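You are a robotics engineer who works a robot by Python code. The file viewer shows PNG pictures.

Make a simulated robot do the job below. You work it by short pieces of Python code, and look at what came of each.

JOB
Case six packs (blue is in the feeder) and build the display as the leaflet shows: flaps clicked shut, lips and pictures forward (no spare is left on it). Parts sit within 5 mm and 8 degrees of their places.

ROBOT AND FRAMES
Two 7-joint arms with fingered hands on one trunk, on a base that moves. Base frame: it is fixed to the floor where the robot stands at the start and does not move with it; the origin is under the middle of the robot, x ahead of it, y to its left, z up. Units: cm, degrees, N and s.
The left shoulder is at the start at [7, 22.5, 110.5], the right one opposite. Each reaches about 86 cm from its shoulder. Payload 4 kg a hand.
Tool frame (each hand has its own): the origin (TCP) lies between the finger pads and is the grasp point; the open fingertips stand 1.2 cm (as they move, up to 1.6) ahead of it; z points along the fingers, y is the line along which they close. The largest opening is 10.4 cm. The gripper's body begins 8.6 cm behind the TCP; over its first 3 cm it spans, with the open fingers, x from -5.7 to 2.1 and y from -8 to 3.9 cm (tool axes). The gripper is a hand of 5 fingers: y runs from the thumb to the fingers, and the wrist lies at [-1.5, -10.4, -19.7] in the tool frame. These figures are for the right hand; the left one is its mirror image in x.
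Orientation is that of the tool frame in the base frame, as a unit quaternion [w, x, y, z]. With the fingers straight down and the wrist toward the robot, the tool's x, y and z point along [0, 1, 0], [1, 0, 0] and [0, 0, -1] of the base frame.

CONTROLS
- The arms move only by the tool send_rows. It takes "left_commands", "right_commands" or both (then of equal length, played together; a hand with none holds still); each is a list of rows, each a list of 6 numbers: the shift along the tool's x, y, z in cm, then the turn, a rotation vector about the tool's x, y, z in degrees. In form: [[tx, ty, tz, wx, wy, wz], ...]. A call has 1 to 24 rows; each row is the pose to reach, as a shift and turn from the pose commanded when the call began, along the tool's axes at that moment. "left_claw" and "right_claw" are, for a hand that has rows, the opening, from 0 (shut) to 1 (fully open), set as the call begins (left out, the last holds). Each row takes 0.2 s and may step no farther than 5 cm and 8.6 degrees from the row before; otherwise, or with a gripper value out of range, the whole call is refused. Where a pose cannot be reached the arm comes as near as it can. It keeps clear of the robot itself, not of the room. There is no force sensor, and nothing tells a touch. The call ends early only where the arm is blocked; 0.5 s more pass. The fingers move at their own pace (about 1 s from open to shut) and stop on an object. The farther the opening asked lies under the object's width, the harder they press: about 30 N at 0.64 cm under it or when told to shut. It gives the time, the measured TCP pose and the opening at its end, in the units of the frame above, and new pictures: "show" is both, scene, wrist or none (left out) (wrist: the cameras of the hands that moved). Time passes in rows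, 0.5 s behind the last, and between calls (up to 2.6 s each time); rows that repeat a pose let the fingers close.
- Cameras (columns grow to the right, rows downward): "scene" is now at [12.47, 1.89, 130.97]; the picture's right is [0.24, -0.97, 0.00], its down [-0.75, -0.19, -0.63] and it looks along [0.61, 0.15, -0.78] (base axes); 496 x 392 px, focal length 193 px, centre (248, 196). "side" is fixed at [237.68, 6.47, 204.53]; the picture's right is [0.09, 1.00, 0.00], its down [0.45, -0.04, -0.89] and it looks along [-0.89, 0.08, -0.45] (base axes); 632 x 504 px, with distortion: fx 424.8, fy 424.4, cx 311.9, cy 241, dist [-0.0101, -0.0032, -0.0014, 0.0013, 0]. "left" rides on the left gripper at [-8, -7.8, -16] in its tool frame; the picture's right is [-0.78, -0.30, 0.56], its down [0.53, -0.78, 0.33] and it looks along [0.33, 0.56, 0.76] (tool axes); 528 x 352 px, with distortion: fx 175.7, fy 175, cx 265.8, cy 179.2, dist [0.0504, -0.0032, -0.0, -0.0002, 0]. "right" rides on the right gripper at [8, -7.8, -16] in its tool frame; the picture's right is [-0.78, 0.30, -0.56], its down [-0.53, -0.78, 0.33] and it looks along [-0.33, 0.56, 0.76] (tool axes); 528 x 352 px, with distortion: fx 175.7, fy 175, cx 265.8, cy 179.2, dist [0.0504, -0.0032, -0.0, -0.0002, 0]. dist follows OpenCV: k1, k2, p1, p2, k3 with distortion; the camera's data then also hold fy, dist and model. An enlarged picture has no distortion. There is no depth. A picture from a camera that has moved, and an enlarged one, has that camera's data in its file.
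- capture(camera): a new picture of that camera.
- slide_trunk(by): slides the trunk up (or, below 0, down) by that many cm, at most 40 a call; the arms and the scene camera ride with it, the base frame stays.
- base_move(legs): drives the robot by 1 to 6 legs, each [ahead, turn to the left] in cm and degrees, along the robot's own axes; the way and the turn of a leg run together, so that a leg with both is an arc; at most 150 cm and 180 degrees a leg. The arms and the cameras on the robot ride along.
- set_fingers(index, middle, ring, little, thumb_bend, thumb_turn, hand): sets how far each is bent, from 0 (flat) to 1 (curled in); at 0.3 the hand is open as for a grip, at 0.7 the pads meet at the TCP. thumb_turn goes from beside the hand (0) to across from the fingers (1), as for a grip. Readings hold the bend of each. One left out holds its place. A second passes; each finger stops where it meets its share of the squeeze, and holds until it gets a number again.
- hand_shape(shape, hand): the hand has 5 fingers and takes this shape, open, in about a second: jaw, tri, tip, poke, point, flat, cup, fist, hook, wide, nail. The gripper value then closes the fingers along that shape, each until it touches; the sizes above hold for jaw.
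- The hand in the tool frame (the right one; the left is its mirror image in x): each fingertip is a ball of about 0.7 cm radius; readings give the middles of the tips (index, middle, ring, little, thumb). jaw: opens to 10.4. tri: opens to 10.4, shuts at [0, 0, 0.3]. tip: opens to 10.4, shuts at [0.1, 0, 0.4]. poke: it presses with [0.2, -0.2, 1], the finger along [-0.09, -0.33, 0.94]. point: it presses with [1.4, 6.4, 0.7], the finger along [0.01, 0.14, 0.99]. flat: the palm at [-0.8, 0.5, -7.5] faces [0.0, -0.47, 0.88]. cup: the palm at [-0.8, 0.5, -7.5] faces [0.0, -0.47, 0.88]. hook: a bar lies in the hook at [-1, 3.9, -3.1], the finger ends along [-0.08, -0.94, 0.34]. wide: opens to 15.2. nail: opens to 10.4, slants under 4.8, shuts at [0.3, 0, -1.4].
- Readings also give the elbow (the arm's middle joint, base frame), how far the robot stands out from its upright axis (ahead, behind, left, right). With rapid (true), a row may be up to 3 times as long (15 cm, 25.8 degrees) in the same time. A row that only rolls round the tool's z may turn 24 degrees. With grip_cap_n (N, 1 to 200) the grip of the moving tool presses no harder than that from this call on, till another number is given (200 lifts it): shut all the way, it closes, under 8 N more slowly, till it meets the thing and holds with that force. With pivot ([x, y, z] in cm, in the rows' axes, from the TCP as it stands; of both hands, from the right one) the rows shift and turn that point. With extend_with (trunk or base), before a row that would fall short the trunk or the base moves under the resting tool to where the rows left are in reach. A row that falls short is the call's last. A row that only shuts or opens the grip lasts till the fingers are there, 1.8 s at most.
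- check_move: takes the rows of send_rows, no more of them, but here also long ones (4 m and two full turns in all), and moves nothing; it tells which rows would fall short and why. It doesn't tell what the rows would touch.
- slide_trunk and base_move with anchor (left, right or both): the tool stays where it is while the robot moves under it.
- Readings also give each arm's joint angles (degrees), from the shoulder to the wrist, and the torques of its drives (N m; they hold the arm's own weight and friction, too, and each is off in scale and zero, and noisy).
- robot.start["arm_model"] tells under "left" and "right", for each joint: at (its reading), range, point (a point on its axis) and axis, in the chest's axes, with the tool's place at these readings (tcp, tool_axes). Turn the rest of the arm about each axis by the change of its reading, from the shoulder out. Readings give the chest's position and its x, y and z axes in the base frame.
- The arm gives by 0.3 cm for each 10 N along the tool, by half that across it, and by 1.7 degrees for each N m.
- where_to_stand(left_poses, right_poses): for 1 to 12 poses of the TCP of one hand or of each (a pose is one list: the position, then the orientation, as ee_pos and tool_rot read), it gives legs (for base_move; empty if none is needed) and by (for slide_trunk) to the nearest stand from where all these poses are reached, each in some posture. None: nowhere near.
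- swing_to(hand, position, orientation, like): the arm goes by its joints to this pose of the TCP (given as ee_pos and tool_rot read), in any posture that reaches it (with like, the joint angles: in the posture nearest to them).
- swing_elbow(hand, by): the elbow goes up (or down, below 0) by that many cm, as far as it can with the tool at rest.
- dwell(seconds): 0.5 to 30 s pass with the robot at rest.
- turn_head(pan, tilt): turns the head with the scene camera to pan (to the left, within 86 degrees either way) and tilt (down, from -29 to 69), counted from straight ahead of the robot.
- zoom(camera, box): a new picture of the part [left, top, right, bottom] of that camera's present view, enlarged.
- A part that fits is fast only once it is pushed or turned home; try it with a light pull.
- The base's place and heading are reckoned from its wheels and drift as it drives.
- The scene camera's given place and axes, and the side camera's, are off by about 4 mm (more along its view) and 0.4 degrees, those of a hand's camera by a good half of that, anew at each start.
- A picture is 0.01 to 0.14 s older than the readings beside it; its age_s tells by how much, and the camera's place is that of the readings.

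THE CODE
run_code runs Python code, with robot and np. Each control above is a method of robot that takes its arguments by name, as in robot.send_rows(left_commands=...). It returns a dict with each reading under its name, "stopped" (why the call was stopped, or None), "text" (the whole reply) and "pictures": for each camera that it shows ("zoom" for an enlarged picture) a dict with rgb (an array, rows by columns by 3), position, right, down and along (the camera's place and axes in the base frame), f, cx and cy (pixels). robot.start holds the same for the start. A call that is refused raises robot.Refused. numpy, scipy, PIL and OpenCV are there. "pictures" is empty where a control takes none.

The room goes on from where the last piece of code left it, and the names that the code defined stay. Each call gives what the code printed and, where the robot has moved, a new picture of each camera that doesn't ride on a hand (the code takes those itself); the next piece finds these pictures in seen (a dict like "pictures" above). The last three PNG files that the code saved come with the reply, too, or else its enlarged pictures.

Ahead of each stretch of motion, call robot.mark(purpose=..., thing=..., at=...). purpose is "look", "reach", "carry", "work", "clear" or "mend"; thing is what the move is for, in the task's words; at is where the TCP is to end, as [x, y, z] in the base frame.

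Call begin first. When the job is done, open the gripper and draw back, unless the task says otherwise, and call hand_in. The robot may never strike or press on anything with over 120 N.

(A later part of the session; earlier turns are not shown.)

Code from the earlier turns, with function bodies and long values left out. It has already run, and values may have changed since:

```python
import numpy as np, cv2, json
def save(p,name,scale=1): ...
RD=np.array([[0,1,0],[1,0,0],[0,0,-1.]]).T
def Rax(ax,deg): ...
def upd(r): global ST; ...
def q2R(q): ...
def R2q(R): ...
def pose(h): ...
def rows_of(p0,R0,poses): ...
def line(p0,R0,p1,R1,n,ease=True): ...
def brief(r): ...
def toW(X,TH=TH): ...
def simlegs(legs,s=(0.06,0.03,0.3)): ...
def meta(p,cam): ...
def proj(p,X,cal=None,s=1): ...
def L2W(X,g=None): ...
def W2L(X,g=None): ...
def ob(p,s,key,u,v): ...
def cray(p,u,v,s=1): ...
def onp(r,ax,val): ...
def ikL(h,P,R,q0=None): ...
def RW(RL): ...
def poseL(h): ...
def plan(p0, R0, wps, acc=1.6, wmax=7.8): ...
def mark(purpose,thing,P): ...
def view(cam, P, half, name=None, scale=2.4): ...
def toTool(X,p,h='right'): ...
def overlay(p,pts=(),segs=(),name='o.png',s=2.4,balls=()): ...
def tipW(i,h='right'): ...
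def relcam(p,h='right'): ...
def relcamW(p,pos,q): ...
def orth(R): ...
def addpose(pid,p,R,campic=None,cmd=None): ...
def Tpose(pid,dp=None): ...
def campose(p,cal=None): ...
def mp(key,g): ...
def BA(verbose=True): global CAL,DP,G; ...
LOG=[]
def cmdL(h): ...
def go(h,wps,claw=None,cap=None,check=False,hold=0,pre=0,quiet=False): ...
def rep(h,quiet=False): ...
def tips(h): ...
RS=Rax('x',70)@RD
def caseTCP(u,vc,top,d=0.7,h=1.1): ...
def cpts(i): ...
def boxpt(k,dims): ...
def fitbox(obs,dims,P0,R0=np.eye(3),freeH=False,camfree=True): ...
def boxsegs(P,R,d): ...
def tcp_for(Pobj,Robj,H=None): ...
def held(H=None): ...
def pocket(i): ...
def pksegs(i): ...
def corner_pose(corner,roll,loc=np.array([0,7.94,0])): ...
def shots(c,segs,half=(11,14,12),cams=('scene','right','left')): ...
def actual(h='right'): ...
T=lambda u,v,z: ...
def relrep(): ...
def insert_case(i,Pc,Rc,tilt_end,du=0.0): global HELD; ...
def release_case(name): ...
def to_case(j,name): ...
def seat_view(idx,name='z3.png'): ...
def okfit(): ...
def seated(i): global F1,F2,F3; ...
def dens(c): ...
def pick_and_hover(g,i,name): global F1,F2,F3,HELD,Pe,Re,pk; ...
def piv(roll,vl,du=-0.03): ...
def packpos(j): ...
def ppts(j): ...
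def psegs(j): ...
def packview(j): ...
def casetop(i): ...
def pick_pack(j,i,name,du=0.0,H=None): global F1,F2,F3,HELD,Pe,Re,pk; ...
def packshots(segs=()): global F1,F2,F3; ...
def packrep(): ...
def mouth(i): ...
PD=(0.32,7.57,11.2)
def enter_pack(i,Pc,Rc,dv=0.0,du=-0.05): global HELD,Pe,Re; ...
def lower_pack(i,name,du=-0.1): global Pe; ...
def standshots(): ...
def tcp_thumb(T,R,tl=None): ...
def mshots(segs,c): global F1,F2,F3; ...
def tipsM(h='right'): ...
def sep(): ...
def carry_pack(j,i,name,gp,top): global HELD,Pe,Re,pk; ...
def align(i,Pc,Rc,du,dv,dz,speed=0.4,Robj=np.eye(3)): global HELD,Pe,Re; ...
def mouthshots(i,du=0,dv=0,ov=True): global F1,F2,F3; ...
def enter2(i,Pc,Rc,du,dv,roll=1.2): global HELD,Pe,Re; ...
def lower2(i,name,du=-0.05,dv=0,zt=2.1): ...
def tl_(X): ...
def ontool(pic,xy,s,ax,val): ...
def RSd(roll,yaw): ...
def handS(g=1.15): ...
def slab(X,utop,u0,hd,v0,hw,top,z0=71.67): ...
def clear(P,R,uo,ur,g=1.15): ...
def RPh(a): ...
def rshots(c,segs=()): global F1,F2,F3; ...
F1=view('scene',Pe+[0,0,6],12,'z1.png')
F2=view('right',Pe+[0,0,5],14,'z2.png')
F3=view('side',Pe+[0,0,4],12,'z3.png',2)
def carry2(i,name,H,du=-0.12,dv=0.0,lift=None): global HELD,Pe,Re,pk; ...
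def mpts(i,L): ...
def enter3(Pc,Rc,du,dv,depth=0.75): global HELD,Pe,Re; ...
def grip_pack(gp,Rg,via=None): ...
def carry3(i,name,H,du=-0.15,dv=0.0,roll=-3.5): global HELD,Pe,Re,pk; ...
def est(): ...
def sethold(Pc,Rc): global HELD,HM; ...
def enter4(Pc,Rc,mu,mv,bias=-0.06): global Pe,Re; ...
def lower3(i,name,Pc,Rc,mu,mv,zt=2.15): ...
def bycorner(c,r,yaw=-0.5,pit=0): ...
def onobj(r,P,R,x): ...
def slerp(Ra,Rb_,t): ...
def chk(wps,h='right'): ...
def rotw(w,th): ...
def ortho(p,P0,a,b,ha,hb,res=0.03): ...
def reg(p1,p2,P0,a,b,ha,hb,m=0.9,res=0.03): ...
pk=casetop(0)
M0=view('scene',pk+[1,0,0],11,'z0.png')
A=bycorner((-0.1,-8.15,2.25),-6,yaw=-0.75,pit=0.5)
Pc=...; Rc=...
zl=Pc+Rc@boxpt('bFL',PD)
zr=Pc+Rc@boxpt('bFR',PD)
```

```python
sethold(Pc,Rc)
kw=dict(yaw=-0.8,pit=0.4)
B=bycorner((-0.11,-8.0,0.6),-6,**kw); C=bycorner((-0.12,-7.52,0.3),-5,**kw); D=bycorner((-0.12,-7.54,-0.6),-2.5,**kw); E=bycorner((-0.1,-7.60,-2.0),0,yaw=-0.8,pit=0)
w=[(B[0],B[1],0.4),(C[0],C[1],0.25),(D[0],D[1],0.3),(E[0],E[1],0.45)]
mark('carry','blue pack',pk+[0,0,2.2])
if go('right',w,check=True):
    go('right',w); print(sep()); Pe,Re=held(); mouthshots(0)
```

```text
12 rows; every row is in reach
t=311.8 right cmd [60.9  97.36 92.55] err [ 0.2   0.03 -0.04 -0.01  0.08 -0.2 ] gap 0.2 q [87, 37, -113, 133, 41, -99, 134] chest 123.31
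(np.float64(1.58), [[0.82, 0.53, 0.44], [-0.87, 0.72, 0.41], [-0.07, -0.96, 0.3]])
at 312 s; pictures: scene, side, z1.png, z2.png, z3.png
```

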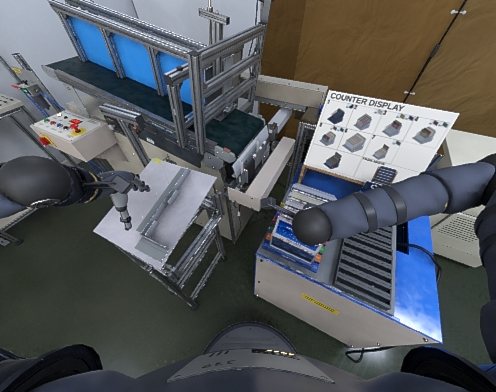

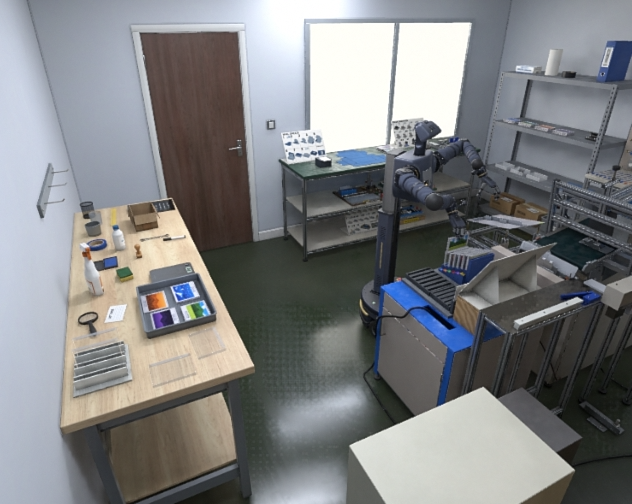

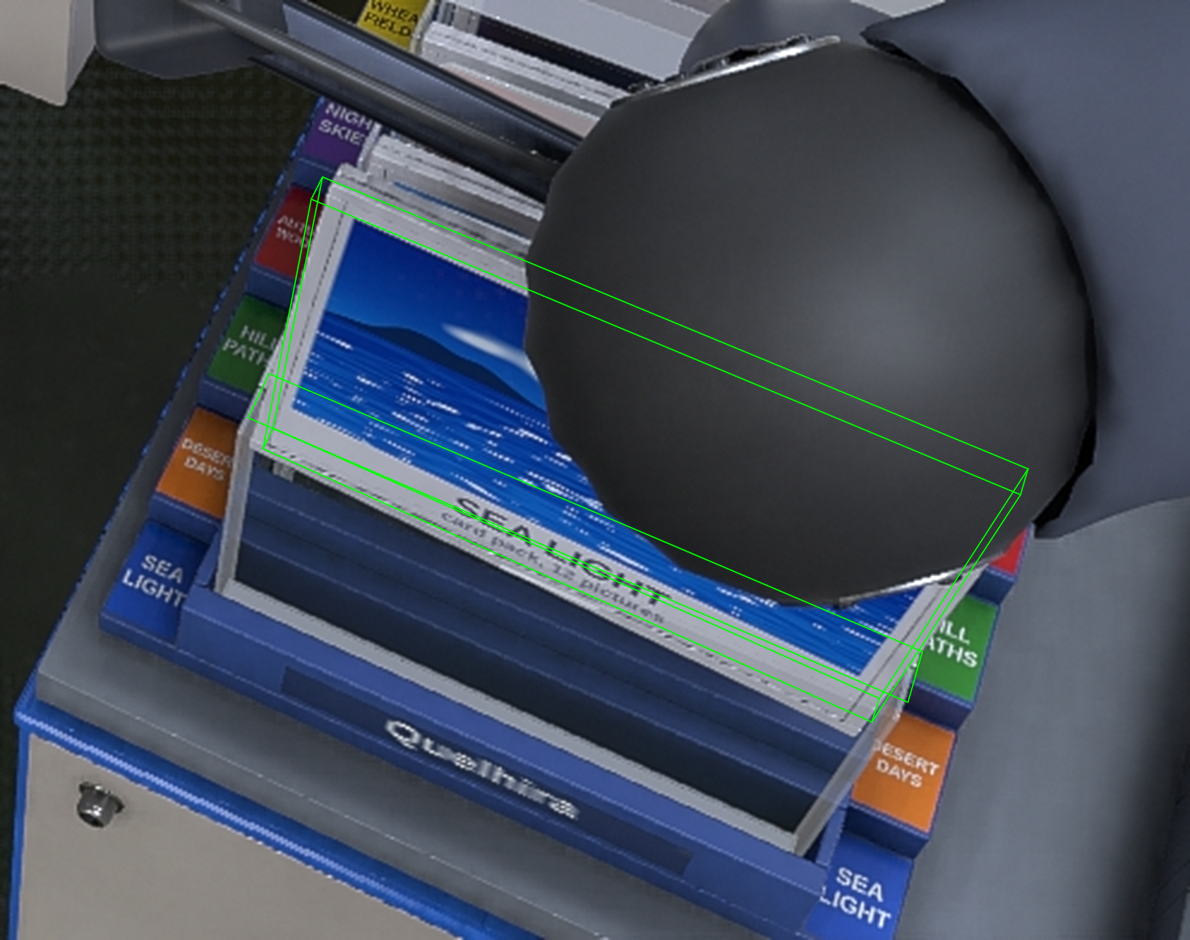

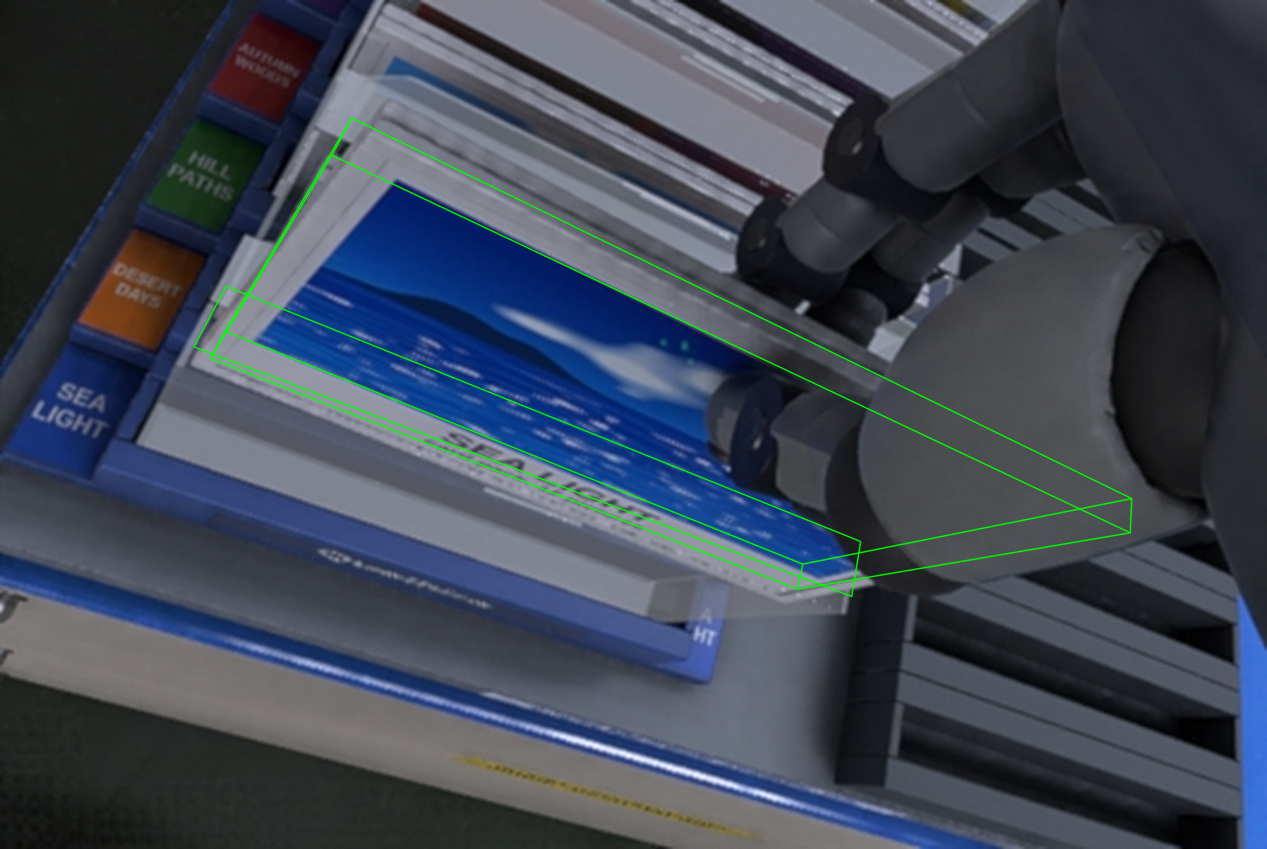

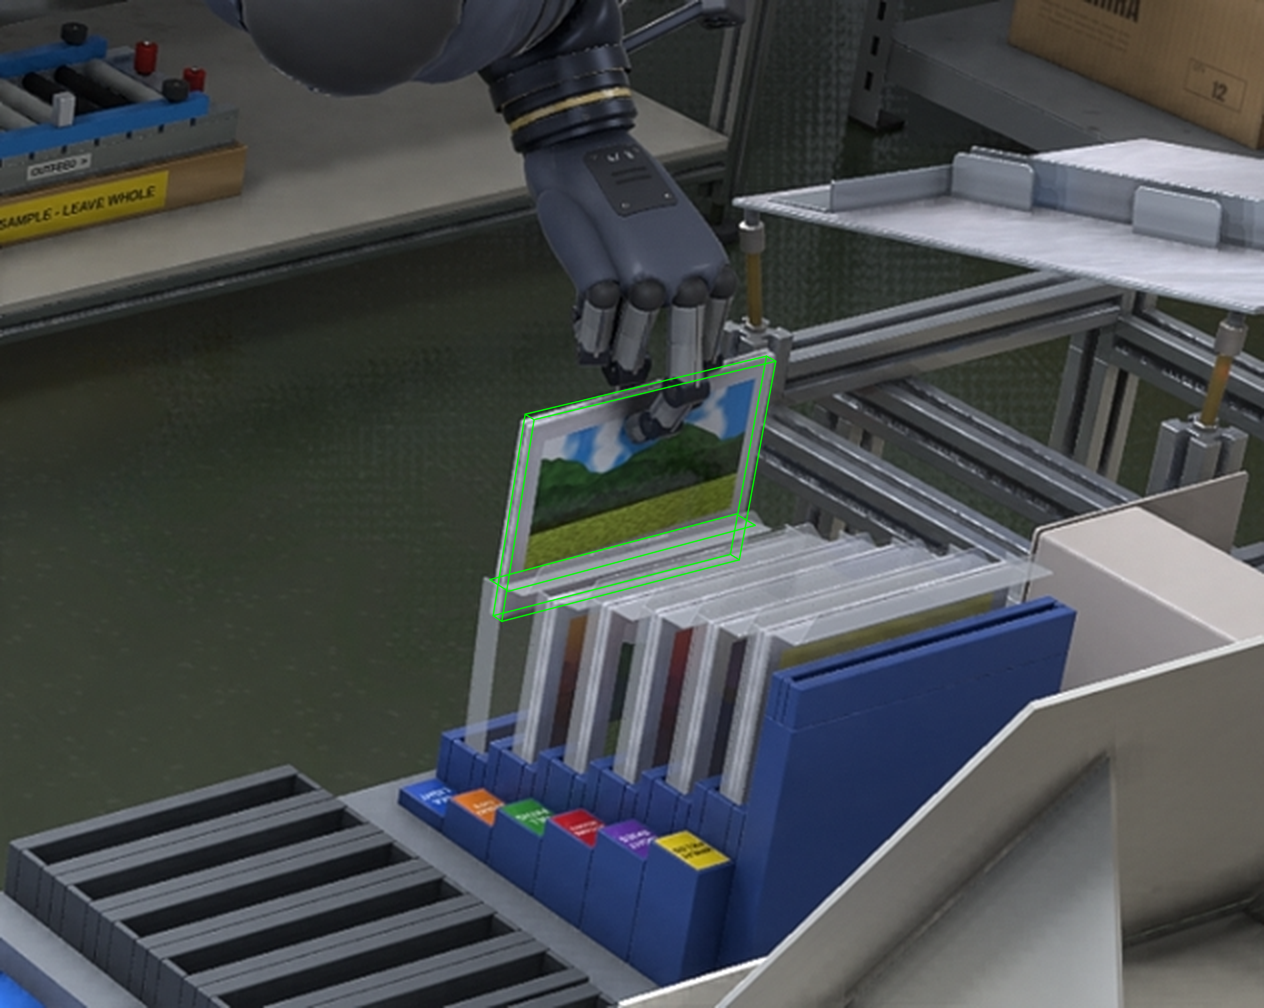

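```python
Pc,Rc=fitbox([(F1,2.4,{'tBL':(341,165),'bFL':(250,445),'bFR':(856,735)}),(F2,2.4,{'tBL':(390,101),'tFL':(372,133),'bFL':(191,365),'bFR':(785,601)}),(F3,2,{'tBL':(773,353),'tBR':(533,424)})],PD,pk+[0,0,-2],np.eye(3))
for k in ['bFL','bBL','bFR','bBR','tFL']: print(k,Pc+Rc@boxpt(k,PD)-pk)
mpts(0,[('FL',F1,(240,427)),('FR',F1,(900,716)),('rFR',F2,(845,612))])
overlay(F1,name='z1.png'); overlay(view('side',pk+[0,-6,-2],4),name='z2.png',s=2); overlay(view('scene',pk+[0,-6,-1],5),name='z3.png',s=2)
```

```text
bottom [60.37 97.95 82.67] rot [ 2.83  2.98 -0.56] H 11.2 sd [  0.04   0.02   0.05   0.14   0.24   0.19 100.  ] res [0, -1, 0, 1, 0, 0, 0, -1, 0, 1, 1, -1, 0, 0, 1, 0, -2, 0]
bFL [-0.67  7.76 -1.35]
bBL [-0.03  7.76 -1.38]
bFR [-0.83 -7.36 -2.09]
bBR [-0.2  -7.36 -2.13]
tFL [-0.09  7.21  9.82]
FL [-0.99  8.  ]
FR [-1.07 -7.87]
rFR [-1.08 -7.84]
at 312 s; pictures: z1.png, z2.png, z3.png
```

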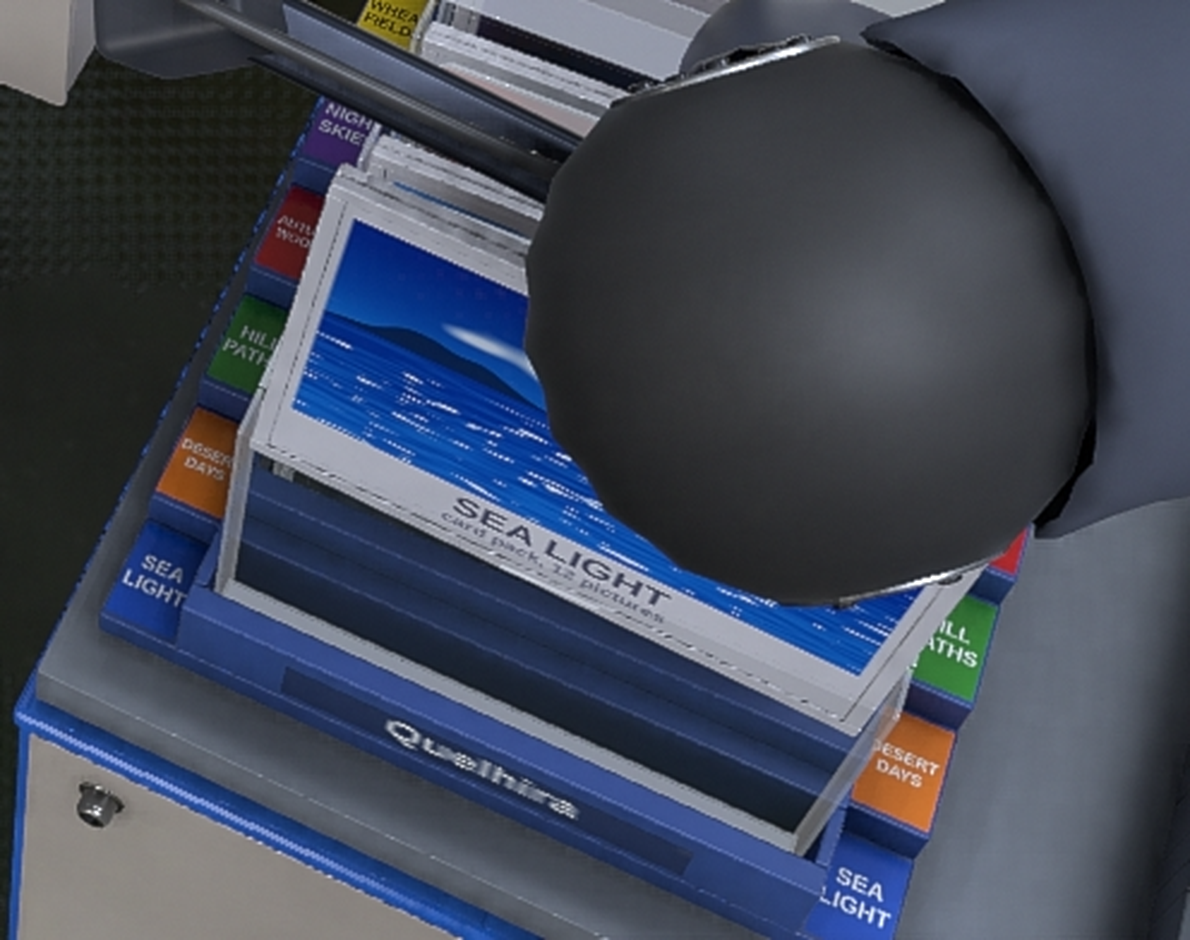

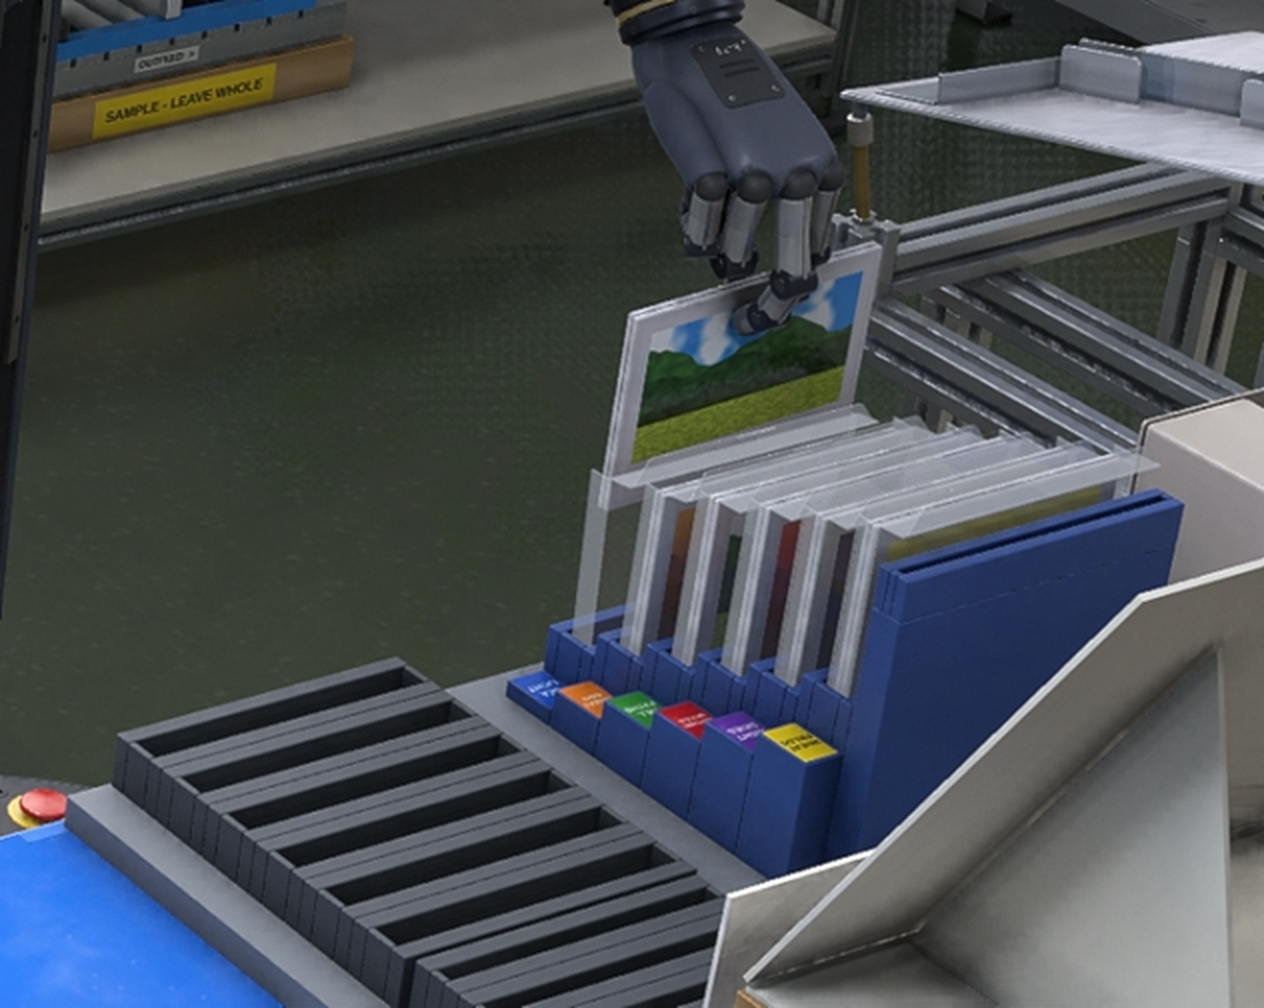

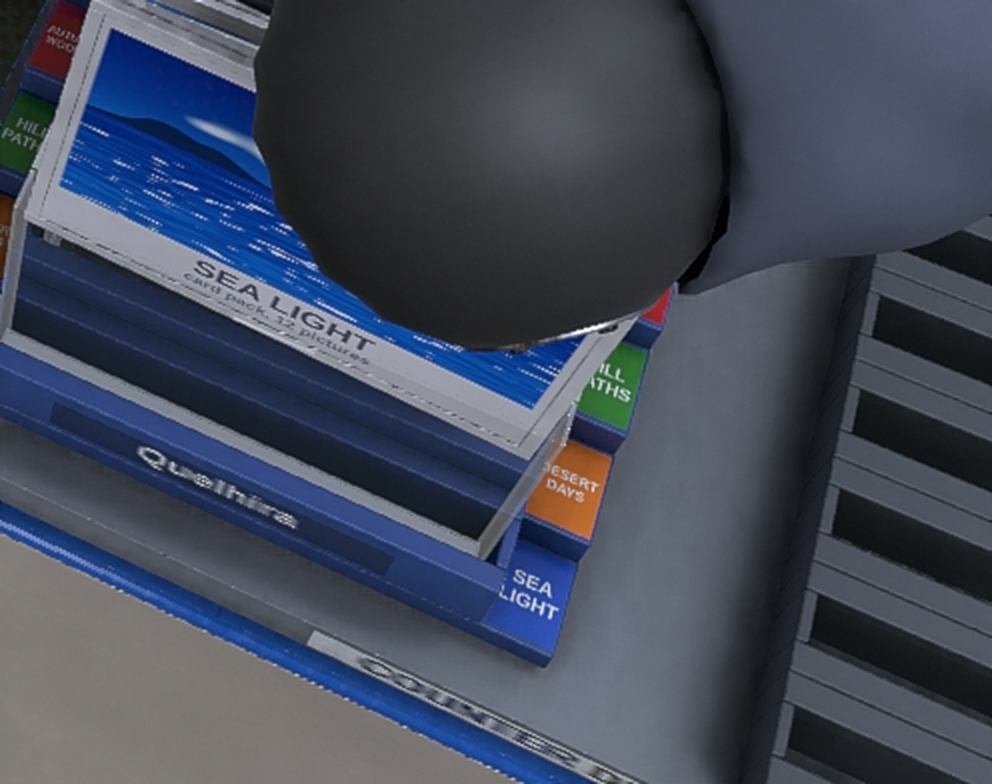

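```python
sethold(Pc,Rc)
P1,R1=tcp_for(pk+[-0.03,-0.02,-3.0],Rax('z',-0.7)@Rax('y',0.7)); p1=np.array([P1[0],P1[1],pk[2]+2.2]); print(P1-pk,p1-pk)
w=[(P1,R1,0.5,0.3),(p1,R1,1.2)]
if go('right',w,check=True):
    go('right',w)
    if LOG[-1][2][2]>0.15: print('load!')
    else:
        mark('clear','blue pack',p1+[0,0,3])
        go('right',[(p1+[0,0,3.0],R1,1.0)],claw=0.115,pre=3)
    standshots()
```

```text
[ 0.11 -0.12  6.9 ] [ 0.11 -0.12  2.2 ]
7 rows; every row is in reach
t=313.7 right cmd [60.91 97.63 86.61] err [ 0.03 -0.04  0.   -0.22 -0.13 -0.02] gap 0.2 q [81, 31, -120, 126, 34, -99, 138] chest 123.19
t=316.1 right cmd [60.91 97.63 89.61] err [ 0.07  0.08 -0.07 -0.22 -0.13 -0.02] gap 1.22 q [84, 33, -116, 129, 37, -101, 136] chest 123.19
at 316 s; pictures: scene, side, z1.png, z2.png, z3.png
```

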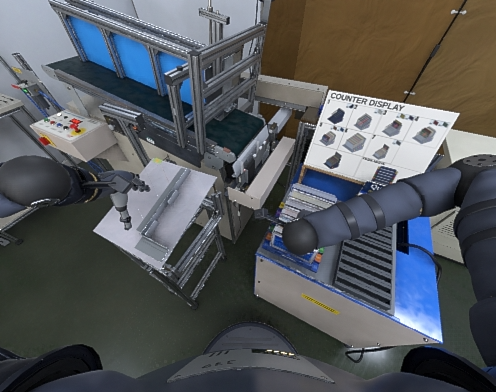

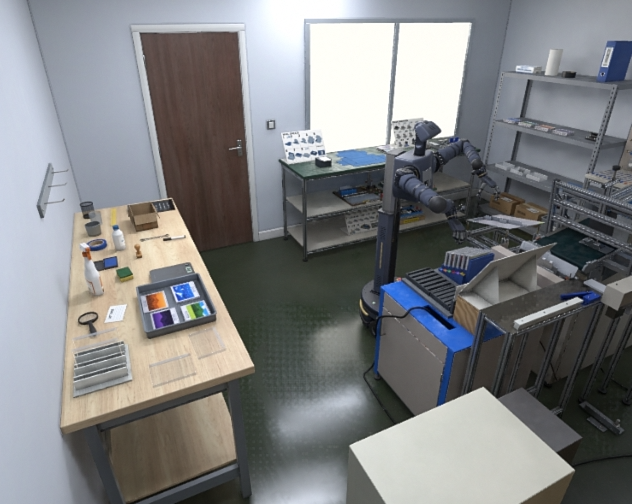

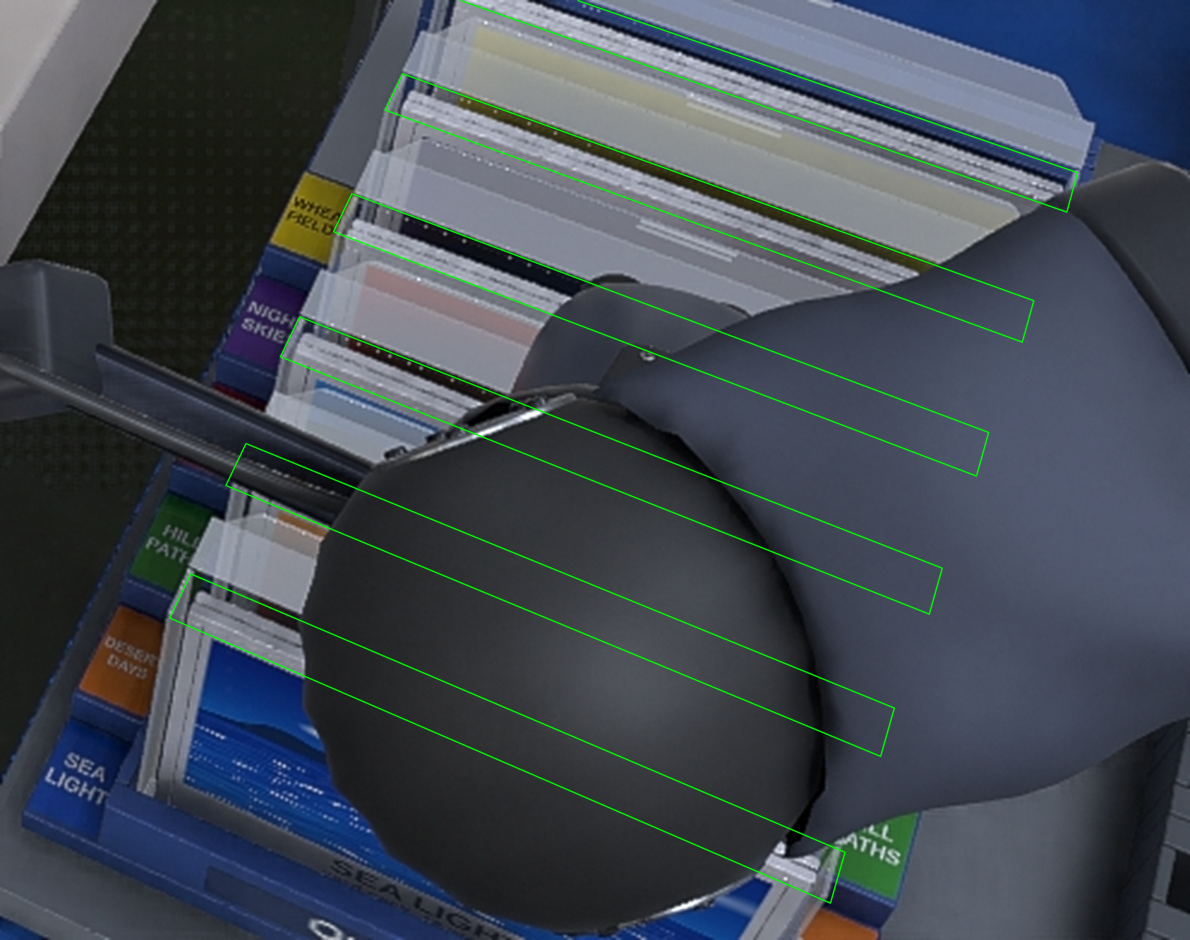

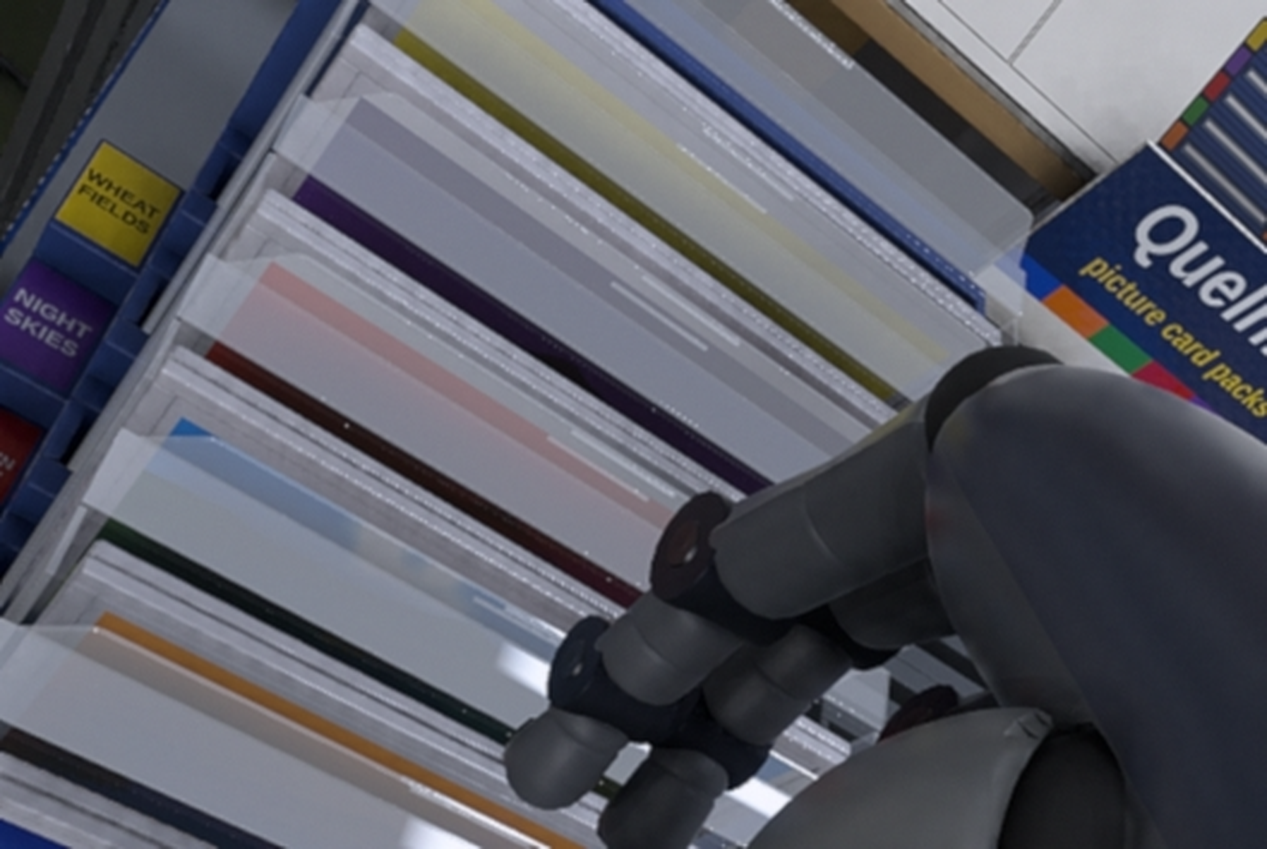

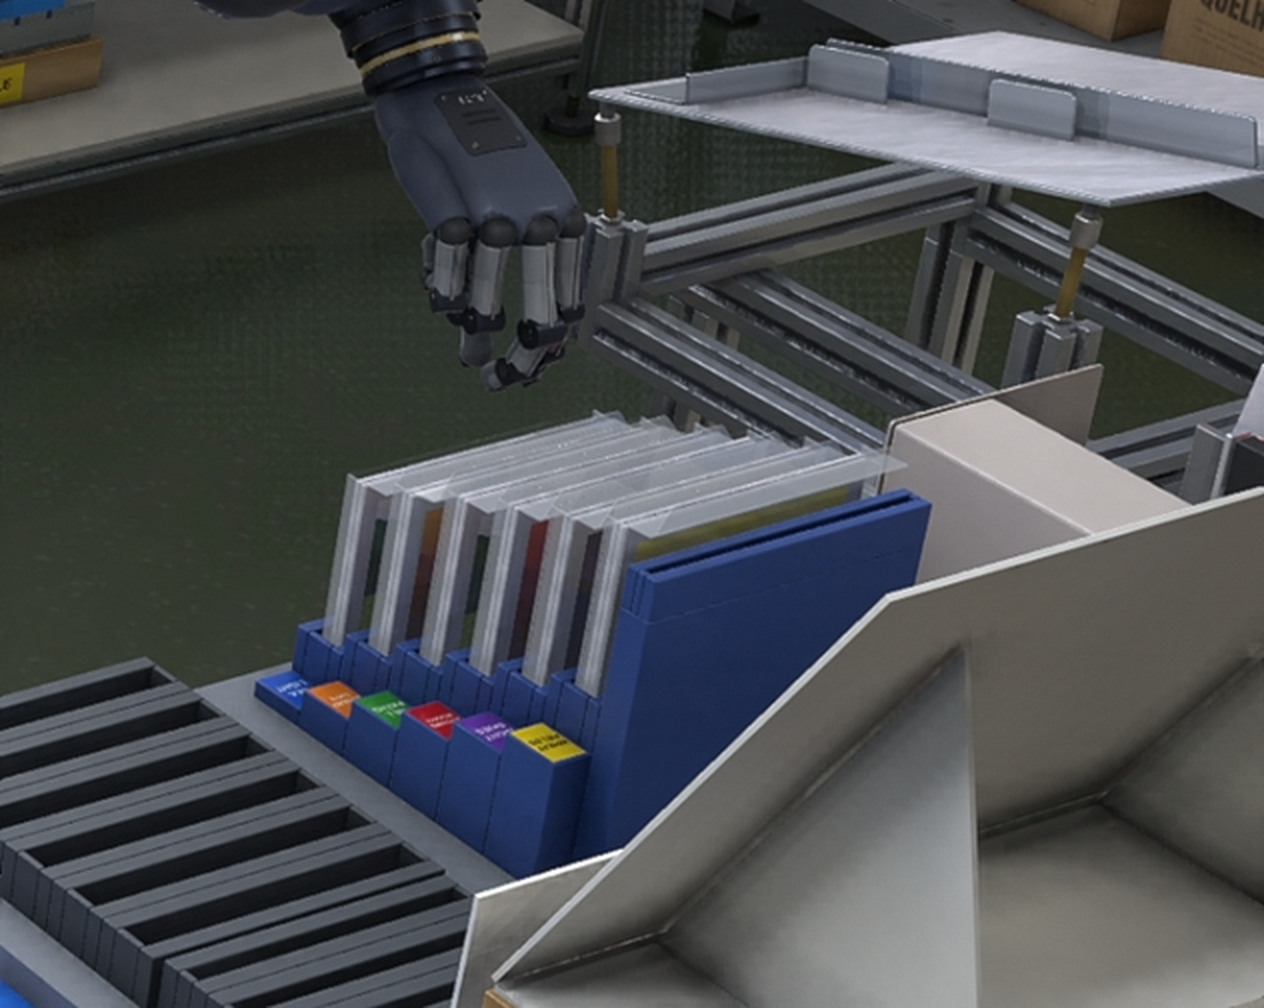

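```python
p=robot.zoom(camera='scene',box=[298,84,462,200])['pictures']['zoom']; p['cam']='scene'; save(p,'z1.png',2.6)
p=robot.zoom(camera='scene',box=[305,128,400,195])['pictures']['zoom']; p['cam']='scene'; save(p,'z2.png',2.4)
print(RS)
```

```text
[[ 0.    1.    0.  ]
 [ 0.34  0.    0.94]
 [ 0.94  0.   -0.34]]
at 316 s; pictures: z1.png, z2.png
```

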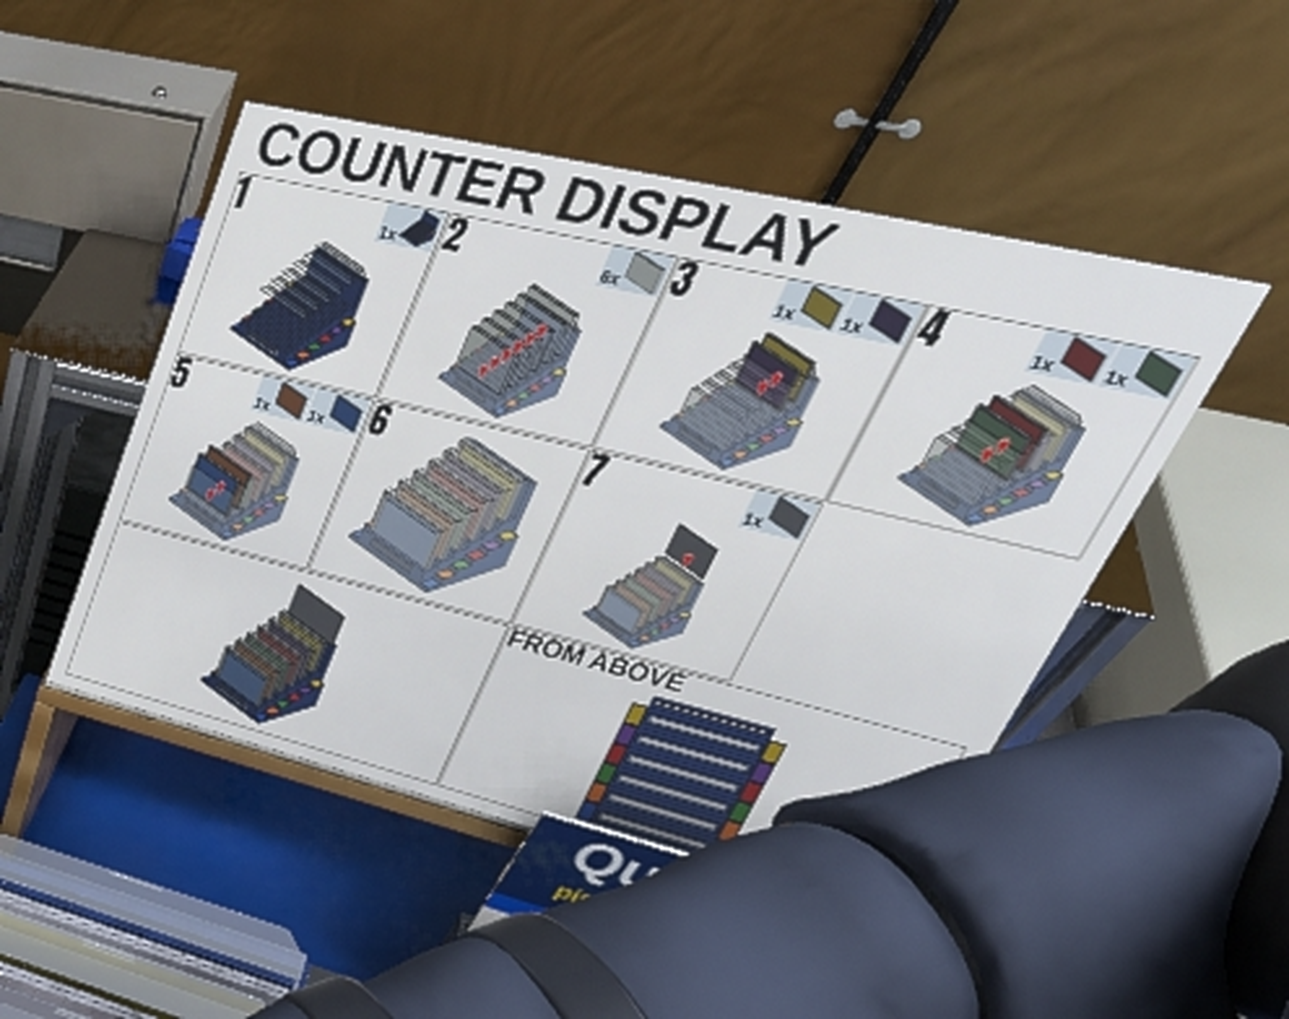

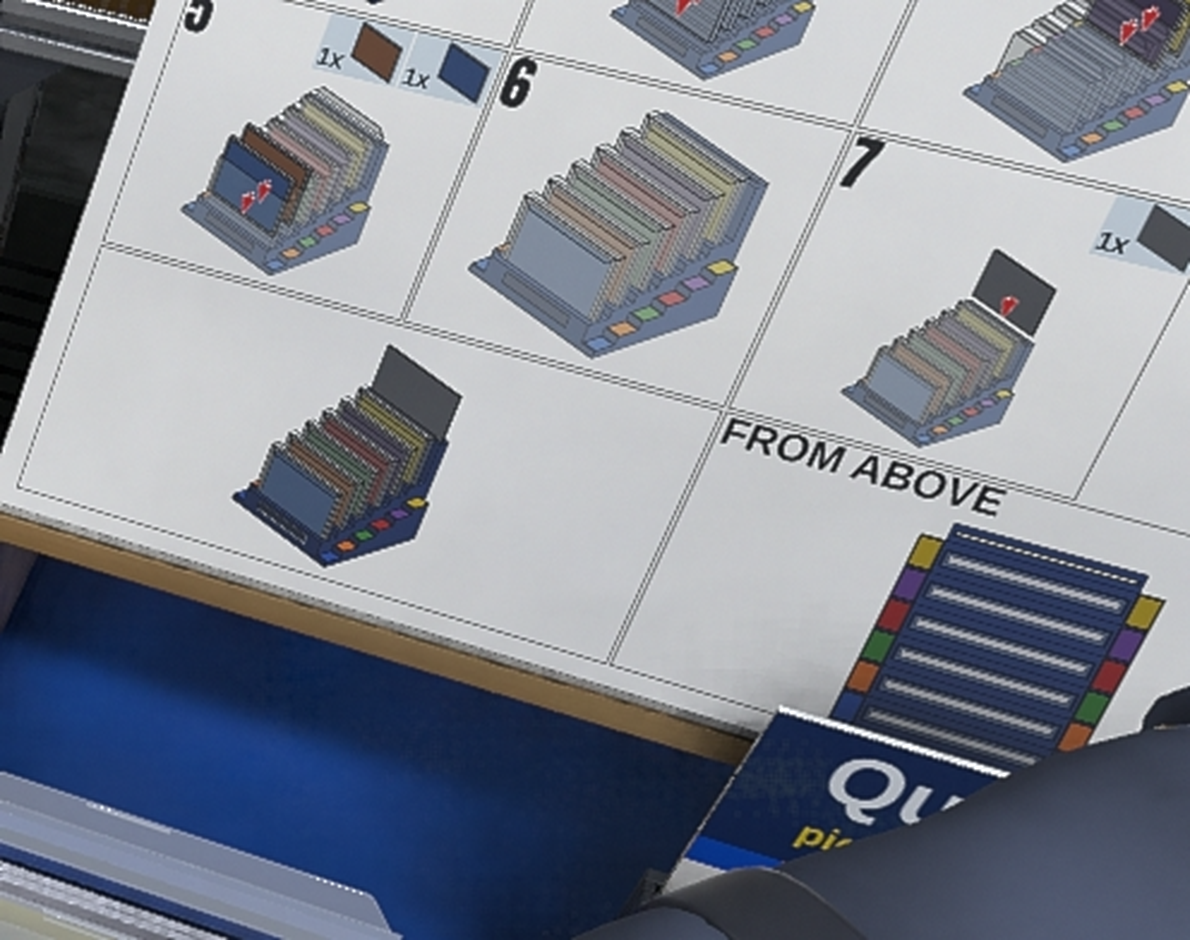

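```python
def Rfl(roll,yaw,spin): return Rax('z',-yaw)@Rax('x',roll)@RD@Rax('z',spin)
fd=np.array([-0.09,-0.33,0.94]); fb=np.array([0.2,-0.2,1.0])-0.7*fd
for roll,yaw,spin in [(70,0,0),(70,15,0),(60,0,0),(60,15,0),(65,0,-20),(65,0,20),(75,10,-25),(60,10,20),(70,-10,0)]:
    R=Rfl(roll,yaw,spin); print((roll,yaw,spin),'finger',(R@fd).round(2),'y',R[:,1].round(2))
    for i in (0,5):
        P=casetop(i)+[1,-7.5,0]-R@fb; r=ikL('right',P,R); print('    ',i,r[0],r[1],r[2],r[3],'wrist',(P+R@[-1.5,-10.4,-19.7]).round(0),'cam',(P+R@[8,-7.8,-16]).round(0))
```

```text
(70, 0, 0) finger [-0.33  0.85 -0.41] y [1. 0. 0.]
     0 [ -2.  71. -60. 113.  92.  36.  35.] 0.0 31 [ 47.  48. 111.] wrist [51. 71. 90.] cam [54. 78. 97.]
     5 [ 10.  68. -43.  99.  67.  10.  72.] 0.0 45 [ 50.  50. 110.] wrist [68. 71. 96.] cam [ 71.  78. 103.]
(70, 15, 0) finger [-0.1   0.91 -0.41] y [ 0.97 -0.26  0.  ]
     0 [-39.  19.   1. 118.  33.  -5.  60.] 0.0 26 [22. 57. 98.] wrist [47. 74. 90.] cam [51. 80. 97.]
     5 [-13.  29.   5. 108.  43. -22.  63.] 0.0 36 [36. 59. 95.] wrist [63. 74. 96.] cam [ 68.  80. 103.]
(60, 0, 0) finger [-0.33  0.77 -0.55] y [1. 0. 0.]
     0 [-36.  39.  -2. 120.  40. -12.  60.] 0.0 24 [ 30.  51. 101.] wrist [51. 72. 93.] cam [54. 80. 99.]
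     5 [ -2.  61. -20. 104.  57. -12.  70.] 0.0 40 [ 47.  50. 106.] wrist [68. 72. 99.] cam [ 71.  80. 105.]
(60, 15, 0) finger [-0.12  0.83 -0.55] y [ 0.97 -0.26  0.  ]
     0 [-38.  19.   2. 125.  10. -19.  77.] 0.0 19 [22. 58. 97.] wrist [47. 75. 93.] cam [52. 82. 99.]
     5 [-10.  28.   6. 112.  32. -35.  68.] 0.0 32 [37. 60. 94.] wrist [64. 75. 99.] cam [ 68.  82. 105.]
(65, 0, -20) finger [-0.28  0.77 -0.58] y [0.94 0.14 0.31]
     0 [ -2.  70. -60. 109.  76.  39.  31.] 0.0 35 [ 47.  49. 110.] wrist [53. 70. 88.] cam [52. 77. 95.]
     5 [ 17.  68. -52.  94.  51.  22.  70.] 0.0 50 [ 51.  51. 110.] wrist [69. 70. 94.] cam [ 68.  77. 101.]
(65, 0, 20) finger [-0.34  0.86 -0.37] y [ 0.94 -0.14 -0.31]
     0 [-34.  21.   8. 123.  48. -35.  59.] 0.0 21 [25. 57. 97.] wrist [51. 73. 95.] cam [ 57.  80. 100.]
     5 [ -6.  39.   3. 106.  57. -42.  69.] 0.0 38 [42. 57. 97.] wrist [ 68.  73. 101.] cam [ 74.  80. 106.]
(75, 10, -25) finger [-0.11  0.88 -0.46] y [ 0.91 -0.05  0.41]
     0 [-35.  30.  -5. 119. -90.  -3. 172.] 7.53 0 [27. 54. 99.] wrist [50. 71. 84.] cam [49. 77. 92.]
     5 [  5.  61. -42.  92.  62.  32.  54.] 0.0 52 [ 48.  52. 106.] wrist [66. 71. 90.] cam [66. 77. 98.]
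(60, 10, 20) finger [-0.19  0.87 -0.45] y [ 0.9  -0.33 -0.3 ]
     0 [-35.  19.   4. 129.  18. -38.  85.] 0.0 15 [23. 58. 97.] wrist [49. 76. 96.] cam [ 56.  82. 101.]
     5 [ -6.  30.   6. 113.  34. -52.  83.] 0.0 31 [40. 60. 95.] wrist [ 65.  76. 102.] cam [ 72.  82. 107.]
(70, -10, 0) finger [-0.47  0.78 -0.41] y [0.98 0.17 0.  ]
     0 [  1.  72. -59. 109.  71.  29.  56.] 0.0 35 [ 48.  48. 111.] wrist [55. 69. 90.] cam [56. 76. 97.]
     5 [ 38.  72. -76.  91.  40.  22. 104.] 0.0 53 [ 54.  51. 114.] wrist [71. 69. 96.] cam [ 73.  76. 103.]
at 316 s; pictures: none, as the robot has not moved
```

```python
RF=Rfl(68,5,15)
def hinge(i): return casetop(i)+[0.67,0,0]
tgt=hinge(0)+[0.85,-10.3,-0.75]
mark('reach','flap of the blue case',tgt)
r=upd(robot.hand_shape(shape='poke',hand='right')); print(r['right_fingertips'],r['right_bend'],r['right_finger_gap'])
fb=np.array(r['right_fingertips'][0])
p0,R0=cmdL('right')
w=[(np.array([61.8,88.0,89.6]),slerp(R0,RF,0.65),2.5,2.5),(tgt-RF@fb,RF,1.5)]
q=None
for P,R in plan(p0,R0,w): 
    print(P.round(1),(np.array(r['right_fingertips'])@R.T+P)[[0,1,4]].round(1).tolist())
print(chk(w))
view('right',cmdL('right')[0],10,'z1.png'); view('side',cmdL('right')[0],10,'z2.png',2);
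```

```text
[[0.21, -0.01, 0.28], [-0.95, -0.33, -4.34], [-2.51, -0.8, -4.87], [-3.84, -0.94, -5.82], [1.33, 0.22, -3.58]] [0.71, 0.9, 0.92, 0.93, 1.0, 0.89] 0.0
[61.  96.8 89.6] [[61.0, 97.0, 89.3], [60.2, 95.6, 93.8], [61.1, 97.9, 93.3]]
[61.1 95.3 89.6] [[61.2, 95.6, 89.4], [60.4, 93.6, 93.7], [61.3, 95.9, 93.4]]
[61.3 93.8 89.6] [[61.3, 94.1, 89.4], [60.6, 91.7, 93.4], [61.5, 93.9, 93.4]]
[61.4 92.3 89.6] [[61.4, 92.6, 89.4], [60.7, 89.7, 93.2], [61.7, 92.0, 93.4]]
[61.5 90.8 89.6] [[61.6, 91.1, 89.5], [60.8, 87.8, 92.8], [61.8, 90.0, 93.3]]
[61.7 89.3 89.6] [[61.7, 89.6, 89.5], [60.9, 86.0, 92.4], [62.0, 88.1, 93.2]]
[61.8 88.3 89.1] [[61.9, 88.6, 89.1], [61.0, 84.7, 91.6], [62.1, 86.7, 92.6]]
[61.9 87.9 88.5] [[61.9, 88.2, 88.4], [61.1, 84.1, 90.7], [62.2, 86.0, 91.8]]
[62.  87.7 87.5] [[62.0, 88.0, 87.5], [61.1, 83.8, 89.4], [62.3, 85.6, 90.7]]
[62.  87.5 86.4] [[62.1, 87.9, 86.4], [61.2, 83.5, 88.1], [62.4, 85.2, 89.4]]
[62.1 87.4 85.4] [[62.2, 87.7, 85.4], [61.2, 83.2, 86.8], [62.4, 84.8, 88.2]]
[62.2 87.2 84.3] [[62.3, 87.6, 84.4], [61.3, 83.0, 85.4], [62.5, 84.5, 87.0]]
[62.2 87.1 83.6] [[62.3, 87.5, 83.7], [61.3, 82.9, 84.4], [62.6, 84.2, 86.1]]
every row is in reach
at 318 s; pictures: scene, side, z1.png, z2.png
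```

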